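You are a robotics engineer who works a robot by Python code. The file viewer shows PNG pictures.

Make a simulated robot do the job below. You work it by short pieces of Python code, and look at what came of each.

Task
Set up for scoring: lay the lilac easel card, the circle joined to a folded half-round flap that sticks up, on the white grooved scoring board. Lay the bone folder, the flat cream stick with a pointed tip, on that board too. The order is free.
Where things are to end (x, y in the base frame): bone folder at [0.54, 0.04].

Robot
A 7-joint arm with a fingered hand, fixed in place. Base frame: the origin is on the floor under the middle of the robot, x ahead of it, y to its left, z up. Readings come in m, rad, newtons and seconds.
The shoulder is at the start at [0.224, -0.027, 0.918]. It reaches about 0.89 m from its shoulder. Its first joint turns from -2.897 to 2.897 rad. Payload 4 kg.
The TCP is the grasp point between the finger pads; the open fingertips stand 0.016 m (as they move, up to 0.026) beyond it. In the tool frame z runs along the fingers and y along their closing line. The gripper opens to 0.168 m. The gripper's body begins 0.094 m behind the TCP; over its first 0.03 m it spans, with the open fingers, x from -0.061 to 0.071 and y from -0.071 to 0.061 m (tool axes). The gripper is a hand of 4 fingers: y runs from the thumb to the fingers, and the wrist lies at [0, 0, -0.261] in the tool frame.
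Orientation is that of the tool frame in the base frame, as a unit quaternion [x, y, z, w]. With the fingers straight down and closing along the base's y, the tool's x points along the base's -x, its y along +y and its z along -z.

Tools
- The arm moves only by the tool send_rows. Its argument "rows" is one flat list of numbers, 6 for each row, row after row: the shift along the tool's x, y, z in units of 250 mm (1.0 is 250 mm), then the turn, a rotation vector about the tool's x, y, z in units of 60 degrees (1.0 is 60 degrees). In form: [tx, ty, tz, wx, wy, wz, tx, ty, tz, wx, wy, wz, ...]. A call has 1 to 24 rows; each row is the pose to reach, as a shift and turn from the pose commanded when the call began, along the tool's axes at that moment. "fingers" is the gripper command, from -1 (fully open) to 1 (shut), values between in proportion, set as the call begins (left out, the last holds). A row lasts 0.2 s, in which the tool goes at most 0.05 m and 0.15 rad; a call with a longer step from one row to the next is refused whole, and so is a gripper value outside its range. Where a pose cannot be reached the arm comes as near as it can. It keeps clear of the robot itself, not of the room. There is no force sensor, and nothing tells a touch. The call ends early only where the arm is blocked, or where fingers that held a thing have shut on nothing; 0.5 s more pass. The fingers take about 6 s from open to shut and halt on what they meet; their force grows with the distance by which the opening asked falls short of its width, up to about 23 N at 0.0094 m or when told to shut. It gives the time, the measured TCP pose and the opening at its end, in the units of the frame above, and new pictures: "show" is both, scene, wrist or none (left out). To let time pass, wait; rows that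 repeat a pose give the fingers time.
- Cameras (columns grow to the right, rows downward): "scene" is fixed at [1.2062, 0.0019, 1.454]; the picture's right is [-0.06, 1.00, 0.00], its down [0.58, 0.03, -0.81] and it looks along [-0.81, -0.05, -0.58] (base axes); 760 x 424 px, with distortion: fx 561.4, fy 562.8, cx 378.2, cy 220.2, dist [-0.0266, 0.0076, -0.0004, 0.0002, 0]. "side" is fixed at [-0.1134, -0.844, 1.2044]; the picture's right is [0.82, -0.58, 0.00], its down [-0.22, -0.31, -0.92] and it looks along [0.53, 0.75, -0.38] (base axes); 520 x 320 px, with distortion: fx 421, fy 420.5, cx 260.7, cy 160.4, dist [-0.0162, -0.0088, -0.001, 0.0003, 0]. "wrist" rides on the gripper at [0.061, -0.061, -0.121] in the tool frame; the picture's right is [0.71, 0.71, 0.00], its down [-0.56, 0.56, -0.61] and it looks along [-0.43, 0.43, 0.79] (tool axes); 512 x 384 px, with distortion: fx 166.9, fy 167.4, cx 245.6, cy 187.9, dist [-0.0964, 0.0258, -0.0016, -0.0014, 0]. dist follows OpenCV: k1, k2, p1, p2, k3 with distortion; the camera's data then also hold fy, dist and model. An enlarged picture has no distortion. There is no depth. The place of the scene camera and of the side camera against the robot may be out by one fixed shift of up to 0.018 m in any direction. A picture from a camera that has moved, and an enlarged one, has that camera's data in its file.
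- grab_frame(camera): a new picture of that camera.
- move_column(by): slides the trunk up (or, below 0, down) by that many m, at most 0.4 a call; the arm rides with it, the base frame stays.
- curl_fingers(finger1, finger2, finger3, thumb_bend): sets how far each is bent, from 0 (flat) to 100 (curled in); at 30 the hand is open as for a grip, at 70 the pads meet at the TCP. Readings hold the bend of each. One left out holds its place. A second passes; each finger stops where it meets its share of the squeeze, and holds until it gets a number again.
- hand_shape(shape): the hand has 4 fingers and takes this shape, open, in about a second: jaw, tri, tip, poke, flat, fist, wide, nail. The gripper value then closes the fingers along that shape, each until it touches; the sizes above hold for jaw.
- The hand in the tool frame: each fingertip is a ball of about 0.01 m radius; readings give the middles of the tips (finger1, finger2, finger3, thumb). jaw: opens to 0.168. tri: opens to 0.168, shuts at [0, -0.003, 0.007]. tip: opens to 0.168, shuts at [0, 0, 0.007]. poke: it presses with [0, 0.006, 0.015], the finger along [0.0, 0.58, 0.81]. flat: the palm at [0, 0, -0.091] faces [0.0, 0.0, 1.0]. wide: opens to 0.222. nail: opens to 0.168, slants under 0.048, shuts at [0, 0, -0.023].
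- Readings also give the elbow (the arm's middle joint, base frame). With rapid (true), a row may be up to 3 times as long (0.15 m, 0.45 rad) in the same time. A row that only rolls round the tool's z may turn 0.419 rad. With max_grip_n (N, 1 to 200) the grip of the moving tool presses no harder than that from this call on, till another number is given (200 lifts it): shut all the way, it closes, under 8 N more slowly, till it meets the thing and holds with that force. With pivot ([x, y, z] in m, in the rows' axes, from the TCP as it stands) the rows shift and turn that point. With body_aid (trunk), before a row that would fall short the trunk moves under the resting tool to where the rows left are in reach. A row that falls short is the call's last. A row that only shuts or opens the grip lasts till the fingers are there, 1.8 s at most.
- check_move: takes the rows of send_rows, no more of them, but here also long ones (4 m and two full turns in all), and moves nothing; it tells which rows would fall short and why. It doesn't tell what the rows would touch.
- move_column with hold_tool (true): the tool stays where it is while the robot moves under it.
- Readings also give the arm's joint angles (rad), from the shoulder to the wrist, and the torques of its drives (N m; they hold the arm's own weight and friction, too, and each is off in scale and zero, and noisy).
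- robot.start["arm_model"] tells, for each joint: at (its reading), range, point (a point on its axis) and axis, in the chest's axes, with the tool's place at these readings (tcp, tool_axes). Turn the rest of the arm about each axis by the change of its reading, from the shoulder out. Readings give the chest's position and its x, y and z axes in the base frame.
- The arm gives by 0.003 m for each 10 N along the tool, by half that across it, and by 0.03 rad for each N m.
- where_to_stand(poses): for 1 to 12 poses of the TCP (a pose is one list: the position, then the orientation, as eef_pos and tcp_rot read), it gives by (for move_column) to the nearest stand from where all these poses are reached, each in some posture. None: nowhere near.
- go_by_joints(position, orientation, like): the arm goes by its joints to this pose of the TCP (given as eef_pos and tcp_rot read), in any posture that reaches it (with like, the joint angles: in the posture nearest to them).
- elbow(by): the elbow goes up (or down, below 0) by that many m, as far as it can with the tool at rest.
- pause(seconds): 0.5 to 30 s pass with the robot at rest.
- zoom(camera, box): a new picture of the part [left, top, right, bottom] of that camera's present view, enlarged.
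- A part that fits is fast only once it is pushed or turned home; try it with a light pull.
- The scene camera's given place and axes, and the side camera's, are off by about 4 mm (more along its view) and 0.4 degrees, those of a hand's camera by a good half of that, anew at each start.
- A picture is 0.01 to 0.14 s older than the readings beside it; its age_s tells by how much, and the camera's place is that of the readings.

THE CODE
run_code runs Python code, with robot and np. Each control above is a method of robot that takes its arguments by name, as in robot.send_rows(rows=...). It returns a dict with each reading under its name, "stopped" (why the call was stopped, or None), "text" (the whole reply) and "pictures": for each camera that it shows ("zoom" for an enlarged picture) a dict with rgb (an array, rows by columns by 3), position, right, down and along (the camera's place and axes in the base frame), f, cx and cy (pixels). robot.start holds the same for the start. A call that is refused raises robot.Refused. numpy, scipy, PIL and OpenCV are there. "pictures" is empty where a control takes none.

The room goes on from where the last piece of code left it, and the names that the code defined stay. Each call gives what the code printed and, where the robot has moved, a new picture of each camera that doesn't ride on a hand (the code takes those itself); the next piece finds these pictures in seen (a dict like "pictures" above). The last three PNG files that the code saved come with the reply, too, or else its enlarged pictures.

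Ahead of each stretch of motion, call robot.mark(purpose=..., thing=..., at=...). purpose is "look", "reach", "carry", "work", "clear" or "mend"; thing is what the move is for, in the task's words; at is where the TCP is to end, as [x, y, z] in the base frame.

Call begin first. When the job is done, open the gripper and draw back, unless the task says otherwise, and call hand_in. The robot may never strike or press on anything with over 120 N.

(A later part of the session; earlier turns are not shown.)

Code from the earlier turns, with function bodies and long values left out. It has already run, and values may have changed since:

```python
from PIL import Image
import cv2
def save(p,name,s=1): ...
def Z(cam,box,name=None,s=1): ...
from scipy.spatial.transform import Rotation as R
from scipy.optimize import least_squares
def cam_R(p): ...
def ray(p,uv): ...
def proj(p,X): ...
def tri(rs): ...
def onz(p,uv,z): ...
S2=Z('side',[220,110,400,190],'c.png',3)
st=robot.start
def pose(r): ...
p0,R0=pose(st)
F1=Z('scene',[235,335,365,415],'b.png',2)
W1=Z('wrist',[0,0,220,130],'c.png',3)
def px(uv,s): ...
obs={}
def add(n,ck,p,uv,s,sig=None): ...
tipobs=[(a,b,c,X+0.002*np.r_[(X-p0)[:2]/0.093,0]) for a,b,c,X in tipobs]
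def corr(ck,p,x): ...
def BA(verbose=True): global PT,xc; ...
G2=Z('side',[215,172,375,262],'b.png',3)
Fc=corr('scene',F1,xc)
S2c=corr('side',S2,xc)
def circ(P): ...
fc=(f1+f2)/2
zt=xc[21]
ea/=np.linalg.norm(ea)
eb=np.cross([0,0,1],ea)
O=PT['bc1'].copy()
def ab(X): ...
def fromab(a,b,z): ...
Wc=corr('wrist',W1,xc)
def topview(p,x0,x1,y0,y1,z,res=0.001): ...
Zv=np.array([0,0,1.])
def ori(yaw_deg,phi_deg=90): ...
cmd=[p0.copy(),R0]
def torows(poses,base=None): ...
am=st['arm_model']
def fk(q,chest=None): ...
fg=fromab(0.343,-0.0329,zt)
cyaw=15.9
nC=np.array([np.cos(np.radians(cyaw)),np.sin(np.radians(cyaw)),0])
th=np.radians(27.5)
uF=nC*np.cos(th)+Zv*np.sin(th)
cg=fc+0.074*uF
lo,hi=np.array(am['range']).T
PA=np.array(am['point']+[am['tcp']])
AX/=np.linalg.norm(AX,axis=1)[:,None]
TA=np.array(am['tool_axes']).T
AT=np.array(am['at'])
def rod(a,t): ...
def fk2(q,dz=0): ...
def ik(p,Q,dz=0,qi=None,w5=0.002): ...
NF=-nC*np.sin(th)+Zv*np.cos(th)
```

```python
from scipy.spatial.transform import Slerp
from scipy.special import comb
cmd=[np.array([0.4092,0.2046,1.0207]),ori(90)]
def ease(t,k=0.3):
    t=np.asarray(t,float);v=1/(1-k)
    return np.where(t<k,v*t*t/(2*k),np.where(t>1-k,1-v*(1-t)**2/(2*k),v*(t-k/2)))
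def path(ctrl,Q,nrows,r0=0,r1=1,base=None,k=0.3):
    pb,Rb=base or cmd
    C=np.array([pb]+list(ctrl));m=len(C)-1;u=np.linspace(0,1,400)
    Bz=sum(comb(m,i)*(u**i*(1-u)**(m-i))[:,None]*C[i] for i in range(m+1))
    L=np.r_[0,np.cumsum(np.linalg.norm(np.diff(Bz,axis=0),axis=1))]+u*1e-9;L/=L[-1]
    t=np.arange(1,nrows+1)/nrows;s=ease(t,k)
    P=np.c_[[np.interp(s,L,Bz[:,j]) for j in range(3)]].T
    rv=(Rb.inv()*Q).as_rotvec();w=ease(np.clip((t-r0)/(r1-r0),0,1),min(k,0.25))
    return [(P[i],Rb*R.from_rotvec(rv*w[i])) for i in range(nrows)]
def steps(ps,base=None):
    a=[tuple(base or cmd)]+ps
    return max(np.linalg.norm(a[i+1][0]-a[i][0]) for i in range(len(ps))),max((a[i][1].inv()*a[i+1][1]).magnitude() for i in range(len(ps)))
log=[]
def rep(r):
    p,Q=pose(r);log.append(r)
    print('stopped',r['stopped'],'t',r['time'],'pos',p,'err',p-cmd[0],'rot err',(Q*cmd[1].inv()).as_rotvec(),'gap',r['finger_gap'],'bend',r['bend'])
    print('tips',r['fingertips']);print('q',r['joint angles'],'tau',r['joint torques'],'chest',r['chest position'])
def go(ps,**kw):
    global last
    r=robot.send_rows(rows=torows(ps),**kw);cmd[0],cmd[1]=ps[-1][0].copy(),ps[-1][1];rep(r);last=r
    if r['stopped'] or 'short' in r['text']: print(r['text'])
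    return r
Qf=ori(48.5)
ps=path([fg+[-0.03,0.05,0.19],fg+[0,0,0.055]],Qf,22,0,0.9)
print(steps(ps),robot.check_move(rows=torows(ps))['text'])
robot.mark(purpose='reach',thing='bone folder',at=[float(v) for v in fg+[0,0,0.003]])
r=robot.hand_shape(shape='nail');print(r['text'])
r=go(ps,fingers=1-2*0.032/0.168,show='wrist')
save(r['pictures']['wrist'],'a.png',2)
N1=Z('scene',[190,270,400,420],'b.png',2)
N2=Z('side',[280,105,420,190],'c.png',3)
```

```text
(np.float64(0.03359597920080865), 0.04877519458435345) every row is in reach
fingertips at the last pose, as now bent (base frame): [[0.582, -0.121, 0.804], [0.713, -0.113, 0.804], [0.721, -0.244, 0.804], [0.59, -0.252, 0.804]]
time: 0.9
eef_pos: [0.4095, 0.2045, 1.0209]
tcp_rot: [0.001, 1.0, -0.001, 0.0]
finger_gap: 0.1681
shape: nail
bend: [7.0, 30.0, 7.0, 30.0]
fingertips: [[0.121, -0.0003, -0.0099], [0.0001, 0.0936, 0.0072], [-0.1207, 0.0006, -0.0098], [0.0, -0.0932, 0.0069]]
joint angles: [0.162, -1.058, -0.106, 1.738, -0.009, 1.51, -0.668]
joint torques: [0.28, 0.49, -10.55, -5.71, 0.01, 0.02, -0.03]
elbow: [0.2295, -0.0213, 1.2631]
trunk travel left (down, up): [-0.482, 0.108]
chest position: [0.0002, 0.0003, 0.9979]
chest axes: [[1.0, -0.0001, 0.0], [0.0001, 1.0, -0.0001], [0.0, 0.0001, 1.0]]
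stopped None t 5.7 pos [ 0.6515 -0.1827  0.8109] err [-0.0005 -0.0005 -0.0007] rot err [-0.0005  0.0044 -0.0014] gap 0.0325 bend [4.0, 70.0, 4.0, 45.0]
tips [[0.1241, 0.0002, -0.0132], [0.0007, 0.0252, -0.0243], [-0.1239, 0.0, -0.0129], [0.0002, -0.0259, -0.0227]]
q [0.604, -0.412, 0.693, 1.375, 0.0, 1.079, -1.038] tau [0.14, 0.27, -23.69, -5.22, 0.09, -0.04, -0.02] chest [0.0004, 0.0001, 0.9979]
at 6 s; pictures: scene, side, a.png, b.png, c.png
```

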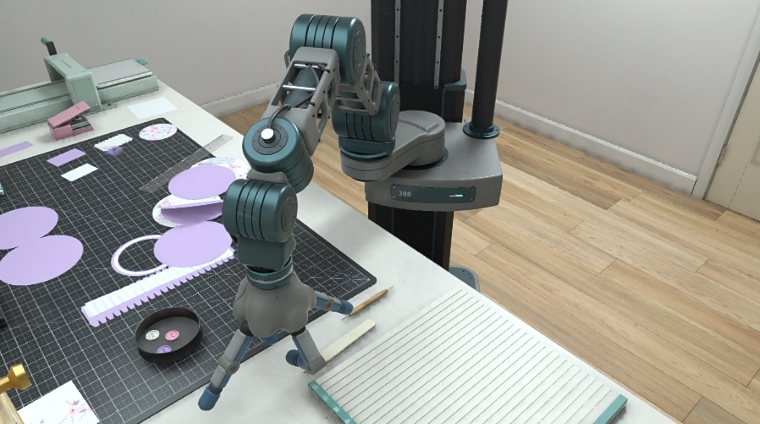

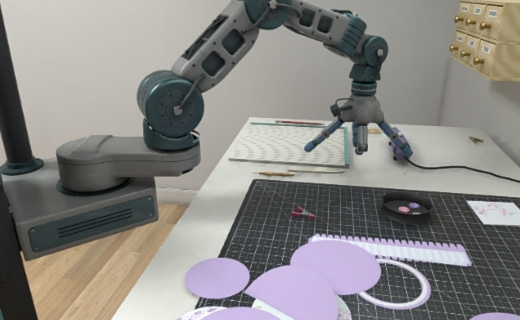

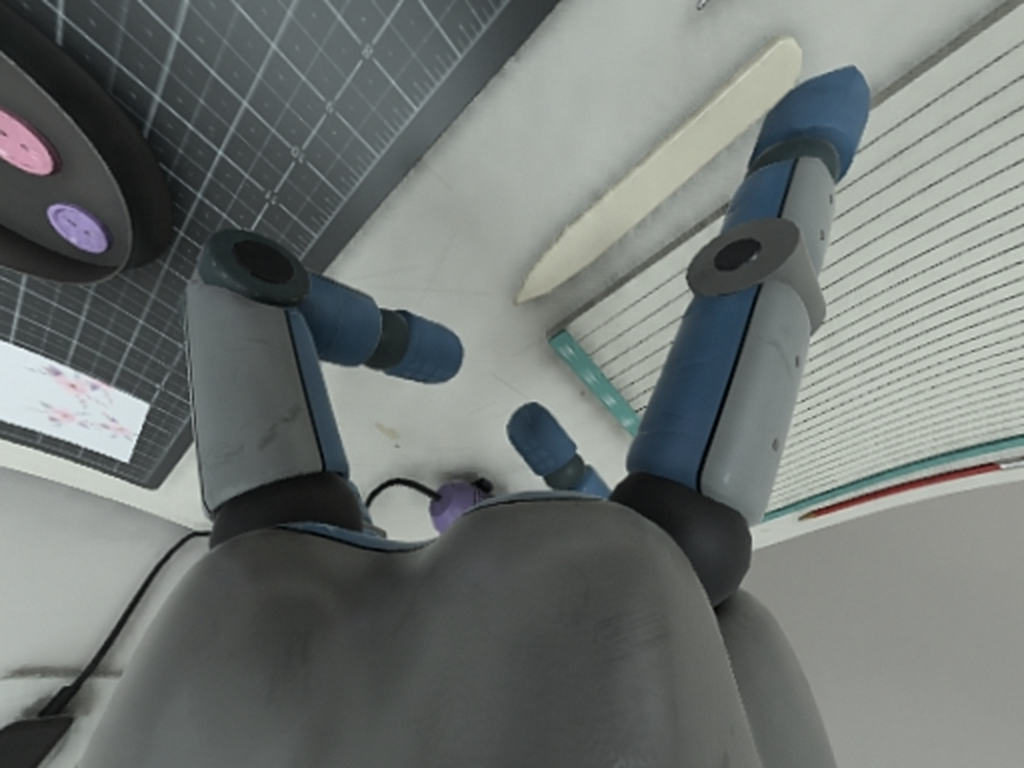

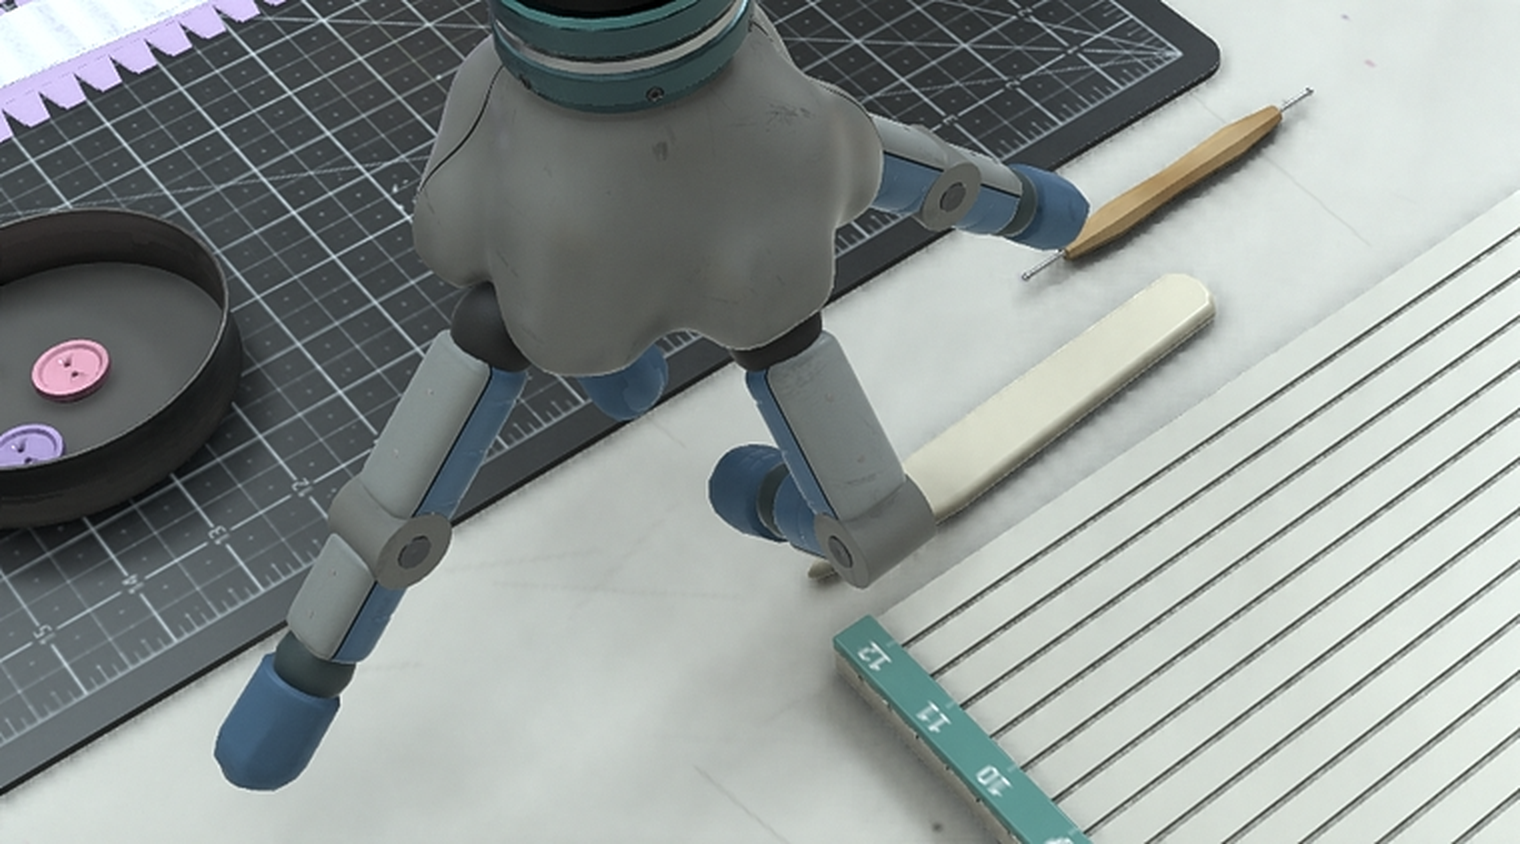

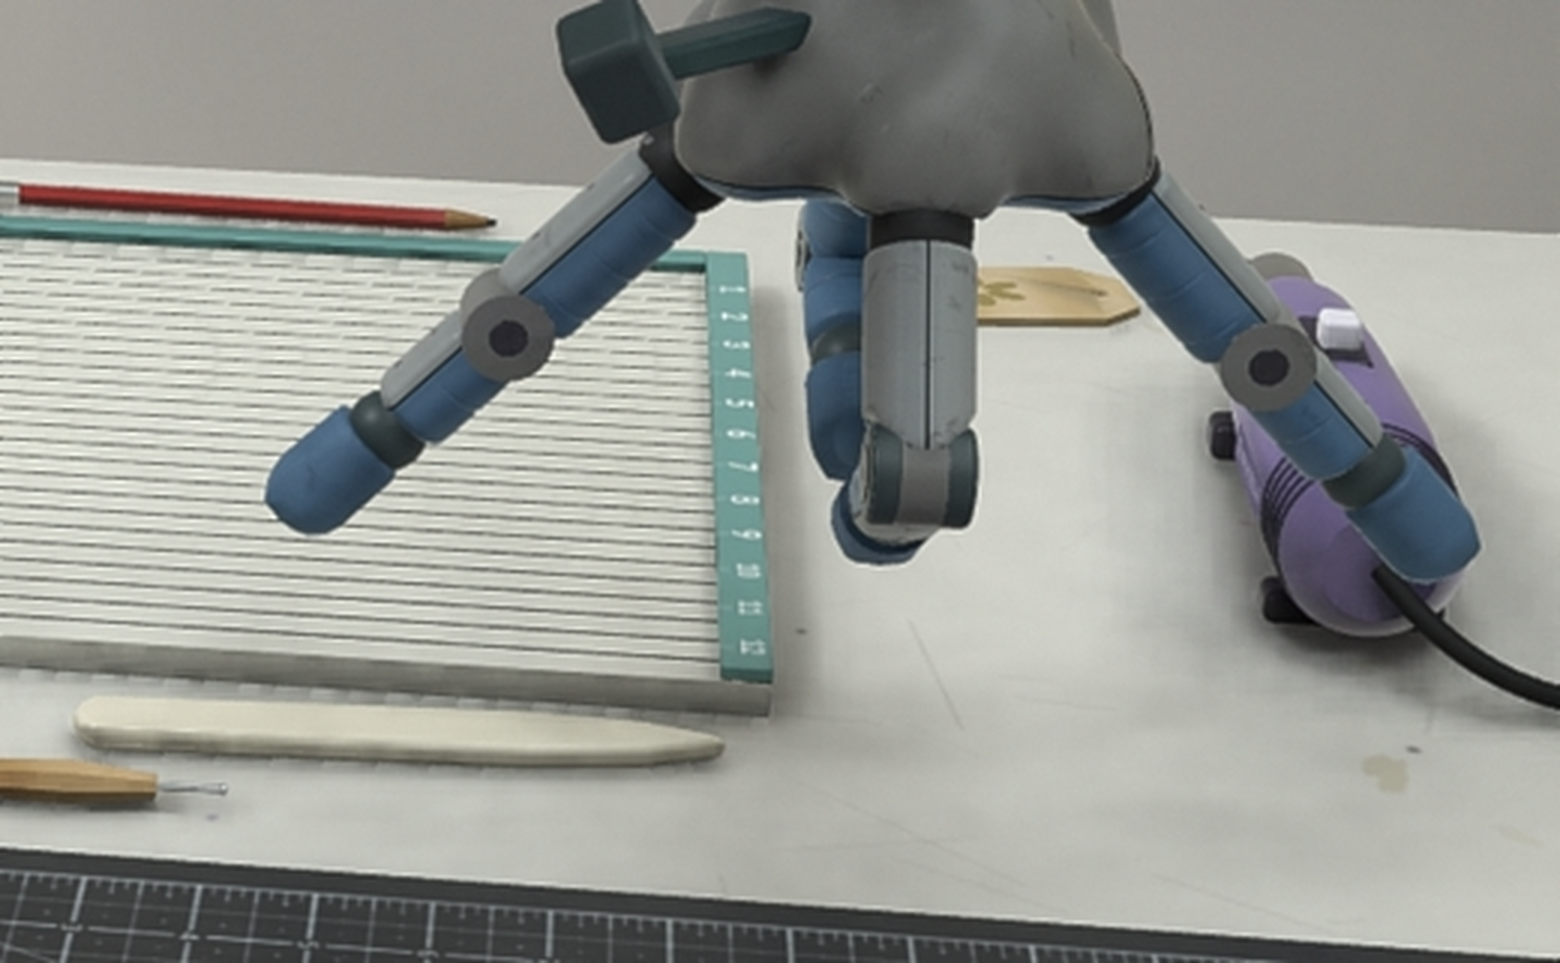

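```python
F3=Z('scene',[280,300,400,385],'a.png',2)
W2=Z('wrist',[230,0,450,175],'b.png',3)
cur=robot.grab_frame(camera='scene'); print(cur['time'] if 'time' in cur else cur.keys())
d=np.abs(cur['pictures']['scene']['rgb'].astype(int)-st['pictures']['scene']['rgb'].astype(int)).max(2)
d2=np.abs(seen['side']['rgb'].astype(int)-st['pictures']['side']['rgb'].astype(int)).max(2)
im=np.zeros((424,1280),np.uint8);im[:,:760]=np.clip(d*3,0,255);im[:320,760:]=np.clip(d2*3,0,255)
Image.fromarray(im).save('c.png')
N1c=corr('scene',N1,xc);N2c=corr('side',N2,xc)
X,e_=tri([ray(N1c,px((809,572),2)),ray(N2c,px((724,747),3))]);print(X,e_,ab(X))
p,Q=pose(last);T=p+Q.apply(np.array(last['fingertips']));print(T);print(proj(N1c,T)*2);print(proj(N2c,T)*3)
```

```text
dict_keys(['stopped', 'text', 'taken', 'pictures'])
[ 0.639  -0.1629  0.7604] [np.float64(7.848557430755195e-05), np.float64(7.848557430763664e-05)] [ 0.3202 -0.0284  0.7604]
[[ 0.5589 -0.1002  0.8245]
 [ 0.6678 -0.1634  0.8351]
 [ 0.7442 -0.2649  0.8234]
 [ 0.6343 -0.2019  0.8337]]
[[1057.6501  207.3359]
 [ 764.2809  468.8993]
 [ 288.7794  730.4188]
 [ 643.0178  367.5832]]
[[ 300.4647  484.4588]
 [ 837.1014  423.7976]
 [1404.7311  530.5211]
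 [ 860.7969  507.8056]]
at 6 s; pictures: a.png, b.png, c.png
```

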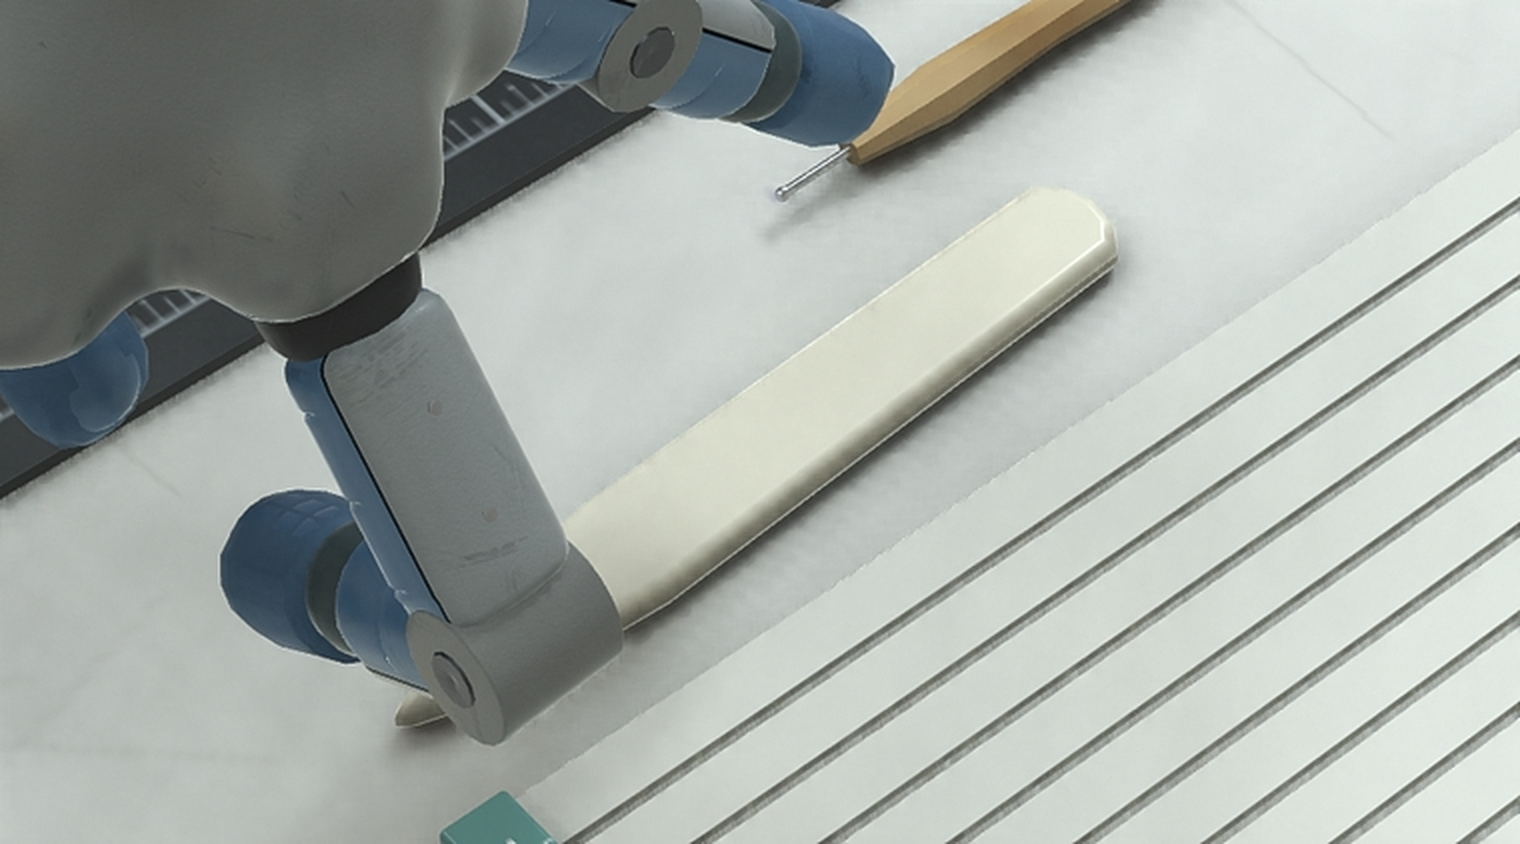

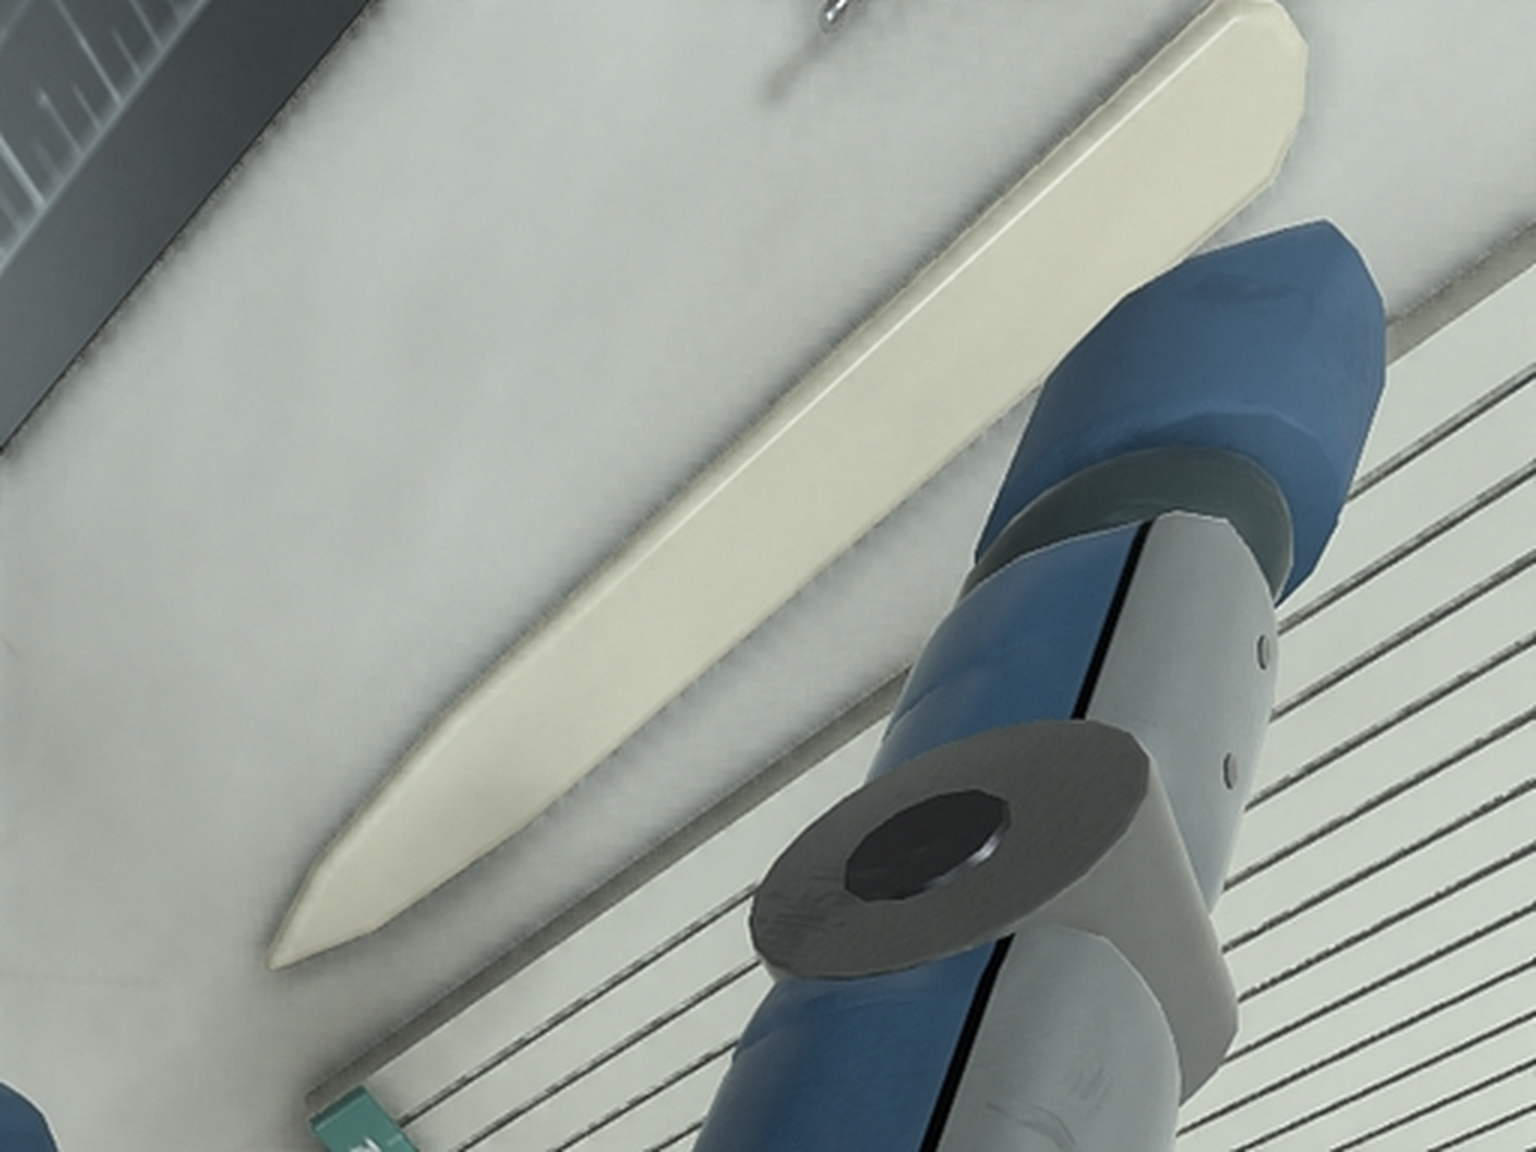

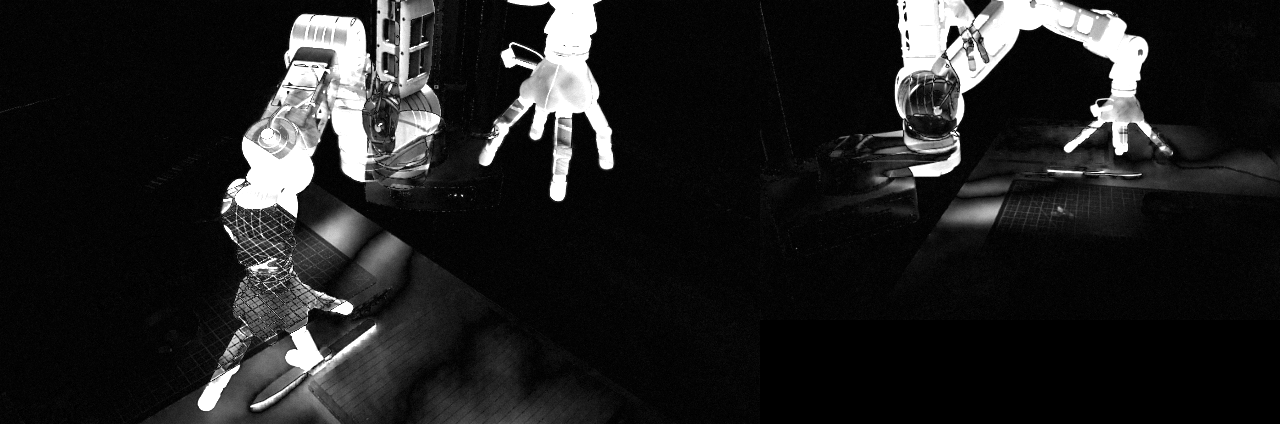

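```python
W3=Z('wrist',[80,0,290,150],'a.png',3)
N3=Z('scene',[180,340,290,420],'b.png',2)
```

```text
at 6 s; pictures: a.png, b.png
```

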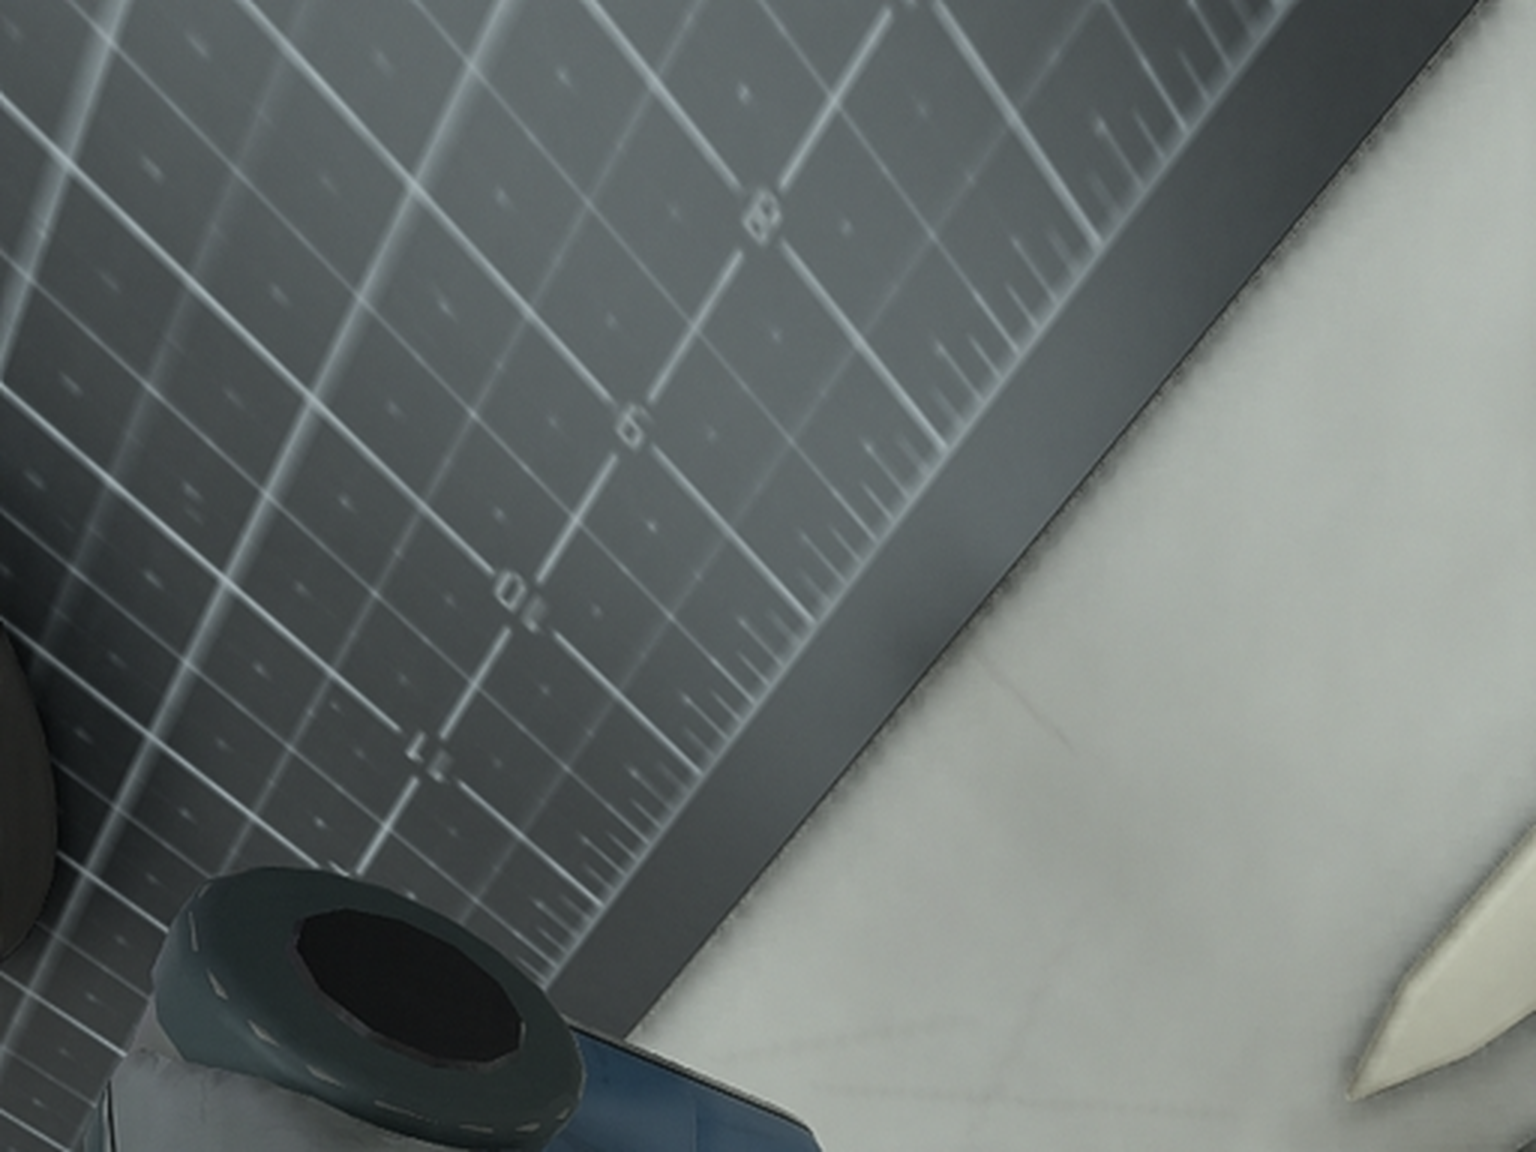

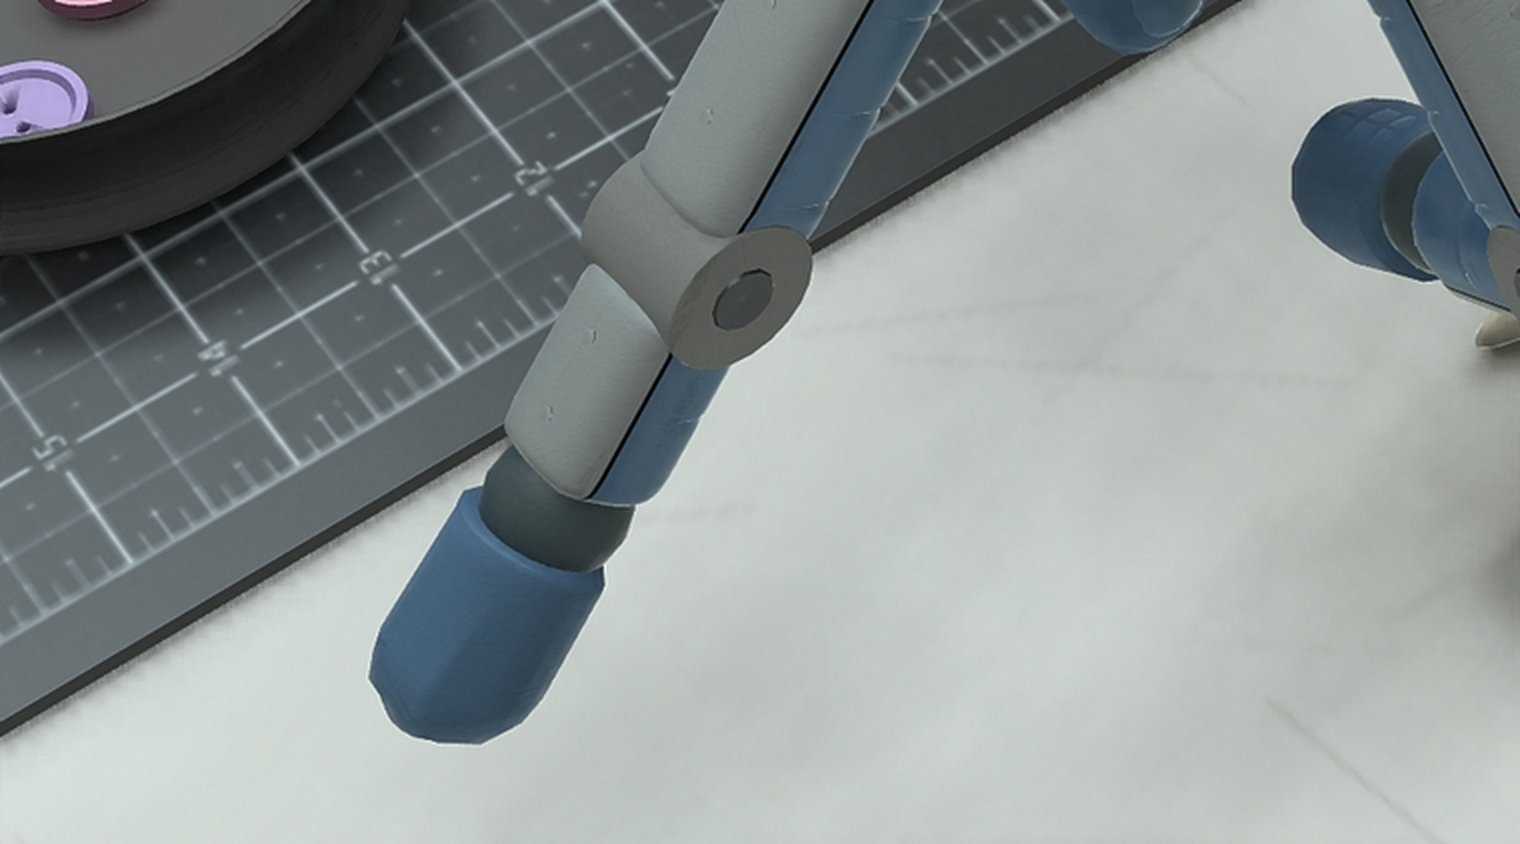

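```python
gobs=[]
def addg(ck,p,s,lst,sig=None):
    for (i,j),uv in lst: gobs.append((ck,p,px(uv,s),i,j,sig or {'scene':0.0004,'side':0.0006}.get(ck,0.0015)))
for nme,ij in {'M_org':(0,0),'M_10':(1,10),'M_8':(1,8),'M_66':(6,6),'M_77':(7,7),'M_12':(1,12)}.items():
    for ck,p,uv,s in obs.pop(nme): gobs.append((ck,p,uv,*ij,s))
addg('wrist',W3,3,[((8,1),(762,217)),((9,1),(632,426)),((10,1),(521,602)),((11,1),(428,755)),((9,2),(413,186)),((10,2),(314,401)),((11,2),(228,583)),((10,3),(65,162)),((7,0),(1101,246)),((8,0),(947,450)),((9,0),(815,624)),((10,0),(701,775)),((11,0),(603,907)),((12,2),(153,738))])
addg('scene',N3,2,[((12,1),(533,177)),((13,1),(378,267)),((14,1),(217,359)),((15,1),(52,452)),((15,0),(133,563)),((14,0),(300,466)),((13,0),(461,371))])
addg('scene',F1,2,[((10,1),(146,64)),((10,0),(233,157)),((9,0),(376,73)),((11,0),(84,245))])
addg('side',G2,3,[((10,1),(1436,249)),((8,1),(1220,232)),((5,1),(902,209))])
add('ftip2','scene',F3,(396,718),2,0.001);add('ftip2','side',N2,(724,747),3,0.001);add('ftip2','wrist',W2,(268,965),3,0.004)
add('ball2','wrist',W2,(830,14),3,0.003);add('teal','wrist',W2,(309,1122),3,0.003)
for ck,pic,uv,k in [('scene',N1,(1056,212),0),('scene',N1,(266,745),2),('scene',N1,(748,486),1),('side',N2,(308,494),0),('side',N2,(1436,540),2)]:
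    off=Q.apply({0:[0.0015,0,0.0015],2:[-0.0015,0,0.0015],1:[0,-0.0015,0.001]}[k])
    tipobs.append((ck,pic,px(uv,2 if ck=='scene' else 3),T[k]+off))
def wkey(p): return tuple(np.round(p['position'],2))
wd={}
def corr2(ck,p,x=None,w=None):
    q=corr(ck,p,xc if x is None else x); w=wd if w is None else w
    if ck=='wrist' and wkey(p) in w:
        v=w[wkey(p)];q['position']=q['position']+v[:3];dr=R.from_rotvec(v[3:])
        for k in('right','down','along'): q[k]=dr.apply(q[k])
    return q
def gridpt(g,i,j,z): 
    c,s=np.cos(g[2]),np.sin(g[2]);return np.array([g[0]+g[3]*(i*c+j*s),g[1]+g[3]*(i*s-j*c),z])
def BA():
    global xc,PT,wd,gg
    names=list(obs);X0=np.array([tri([ray(p,uv) for _,p,uv,_ in obs[n]])[0] for n in names])
    L=lambda p,uv:cam_R(p).T@ray(p,uv)[1]
    cams={}
    def K(ck,p):
        k=(ck,wkey(p));cams.setdefault(k,p);return k
    loc={n:[(K(ck,p),L(p,uv),s) for ck,p,uv,s in obs[n]] for n in names}
    tl=[(K(ck,p),L(p,uv),X) for ck,p,uv,X in tipobs]
    gl=[(K(ck,p),L(p,uv),i,j,s) for ck,p,uv,i,j,s in gobs]
    wk=[k[1] for k in cams if k[0]=='wrist'];nw=len(wk);o=27+6*nw
    def f(x):
        w={k:x[27+6*i:33+6*i] for i,k in enumerate(wk)}
        C={}
        for k,p in cams.items():
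            q=corr2(k[0],p,x,w);C[k]=(q['position'],cam_R(q))
        def er(k,d,X):
            v=(X-C[k][0])@C[k][1];return v/np.linalg.norm(v)-d
        r=[x[0:3]/0.010,x[3:6]/0.004,x[6:9]/0.005,x[9:12]/0.004,x[12:15]/0.005,x[15:18]/0.002,x[18:21]/0.004,[(x[26]-0.0254)/0.0002]]
        for v in w.values(): r+=[v[:3]/0.0006,v[3:]/0.002]
        for n,X in zip(names,x[o:].reshape(-1,3)):
            for k,d,s in loc[n]: r.append(er(k,d,X)/s)
            if n.startswith('T_'): r.append([(X[2]-x[21])/0.0002])
            if n.startswith('M_'): r.append([(X[2]-x[22])/0.0002])
        for k,d,i,j,s in gl: r.append(er(k,d,gridpt(x[23:27],i,j,x[22]))/s)
        for k,d,X in tl: r.append(er(k,d,X)/0.0015)
        return np.concatenate(r)
    s=least_squares(f,np.r_[xc[:23],0.4187,-0.076,-np.pi/4,0.0254,np.zeros(6*nw),X0.ravel()],x_scale=0.01)
    xc=s.x;PT=dict(zip(names,xc[o:].reshape(-1,3)));wd={k:xc[27+6*i:33+6*i] for i,k in enumerate(wk)};gg=xc[23:27]
    sd=np.sqrt(np.diag(np.linalg.pinv(s.jac.T@s.jac)))
    print('cost',s.cost,len(s.fun),np.abs(s.fun).max());print(xc[:21].reshape(-1,3));print('table,mat',xc[21:23],sd[21:23],'grid',gg,gg[3]);print(wd)
    print('tip res',s.fun[-3*len(tl):].reshape(-1,3)[:,:2].round(1).tolist())
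    for n_ in names: print(n_,PT[n_])
BA()
zt=xc[21];ea=PT['teal']-PT['bc1'];ea[2]=0;print(np.linalg.norm(ea));ea/=np.linalg.norm(ea);eb=np.cross([0,0,1],ea);O=PT['bc1'].copy()
W2c=corr2('wrist',W2);F3c=corr2('scene',F3)
for nm,uv,z in [('near low',(447,708),.0015),('near low',(800,379),.0015),('near low',(1200,10),.0015),('near top',(800,415),.0062),('far top',(527,826),.006),('far top',(900,505),.006),('far top',(1270,183),.006),('board bot',(600,875),0),('board top',(600,908),PT['bc1'][2]-zt),('board bot',(1450,278),0)]:
    X=onz(W2c,px(uv,3),zt+z);print('W',nm,ab(X))
for nm,uv,z in [('far top',(1030,190),.006),('far top',(570,520),.006),('near low',(1115,266),.0015),('near low',(664,608),.0015),('near top',(1102,240),.0062),('board',(1000,470),PT['bc1'][2]-zt)]:
    X=onz(F3c,px(uv,2),zt+z);print('S',nm,ab(X))
```

```text
cost 17.55044370381143 296 1.6311931611150965
[[-0.0092 -0.0092 -0.0024]
 [-0.0027 -0.0019 -0.0029]
 [-0.0029  0.0027  0.0021]
 [ 0.0012  0.0005  0.0026]
 [ 0.0042 -0.001  -0.0001]
 [ 0.0004 -0.0004  0.0008]
 [-0.0017 -0.0006  0.0008]]
table,mat [0.7579 0.7609] [0.0007 0.0008] grid [ 0.4172 -0.0744 -0.7859  0.0254] 0.025445994159038463
{(np.float64(0.35), np.float64(0.14), np.float64(1.14)): array([ 0.0001, -0.0001,  0.    , -0.0005, -0.0006, -0.0005]), (np.float64(0.57), np.float64(-0.19), np.float64(0.93)): array([ 0.    ,  0.0002, -0.0001,  0.0008, -0.0003,  0.0002])}
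tip res [[-0.1, -0.5], [0.7, 0.4], [-0.0, 0.2], [-1.1, 0.1], [0.5, 0.0], [1.0, -0.3], [-0.3, 0.7], [0.5, 0.9], [0.3, -1.6], [-0.3, 0.1], [-0.9, 0.1]]
fold [ 0.1634 -0.4029  0.762 ]
strip [ 0.3608 -0.3446  0.7626]
tab [ 0.3484 -0.3458  0.7624]
ball1 [ 0.4354 -0.0315  0.7632]
ball2 [ 0.5231 -0.1135  0.7628]
T_pink [ 0.4148 -0.0123  0.7579]
T_blue [ 0.3921 -0.0209  0.7579]
T_scr [ 0.4989 -0.0096  0.7579]
bc1 [0.4315 0.0846 0.7666]
teal [ 0.6645 -0.1488  0.7694]
M_dot [ 0.4426 -0.316   0.7609]
ftip [ 0.7024 -0.2273  0.7612]
ftip2 [ 0.6369 -0.1604  0.7613]
0.3297491833655042
W near low [ 0.2724 -0.0418  0.7594]
W near low [ 0.2173 -0.045   0.7594]
W near low [ 0.1722 -0.0474  0.7594]
W near top [ 0.2205 -0.0428  0.7641]
W far top [ 0.2722 -0.0196  0.7639]
W far top [ 0.2136 -0.0241  0.7639]
W far top [ 0.1714 -0.0276  0.7639]
W board bot [ 0.2661 -0.0011  0.7579]
W board top [ 0.2697 -0.0008  0.7666]
W board bot [0.1514 0.0002 0.7579]
S far top [ 0.1734 -0.0468  0.7639]
S far top [ 0.276  -0.0401  0.7639]
S near low [ 0.1714 -0.0272  0.7594]
S near low [ 0.2735 -0.019   0.7594]
S near top [ 0.172  -0.0297  0.7641]
S board [ 0.2193 -0.0005  0.7666]
at 6 s; pictures: none, as the robot has not moved
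```

```python
byaw=np.degrees(np.arctan2(eb[1],eb[0]));print(byaw)
Qf=ori(byaw+3.8)
fg=fromab(0.2355,-0.0352,zt);print(fg)
robot.mark(purpose='reach',thing='bone folder',at=[float(v) for v in fg+[0,0,0.021]])
r=robot.hand_shape(shape='tip')
ps=path([fg+[0.01,-0.01,0.056],fg+[0,0,0.042]],Qf,22)
r=go(ps,fingers=1-2*0.028/0.168,show='wrist')
save(r['pictures']['wrist'],'a.png',2)
N1=Z('scene',[265,290,405,390],'b.png',2)
N2=Z('side',[270,135,370,190],'c.png',3)
```

```text
44.93815889752306
[ 0.573  -0.1069  0.7579]
stopped None t 13.3 pos [ 0.5721 -0.1065  0.8002] err [-0.0009  0.0004  0.0003] rot err [-0.0012  0.0026 -0.0037] gap 0.0279 bend [4.0, 64.0, 4.0, 63.0]
tips [[0.125, 0.0001, -0.0134], [-0.0003, 0.0225, 0.0062], [-0.125, 0.0005, -0.0137], [-0.0002, -0.0233, 0.0065]]
q [0.668, -0.656, 0.436, 1.852, 0.0, 0.857, -0.857] tau [-0.07, 0.62, -18.13, -4.82, -0.06, 0.01, -0.04] chest [-0.0001, 0.0007, 0.9992]
at 13 s; pictures: scene, side, a.png, b.png, c.png
```

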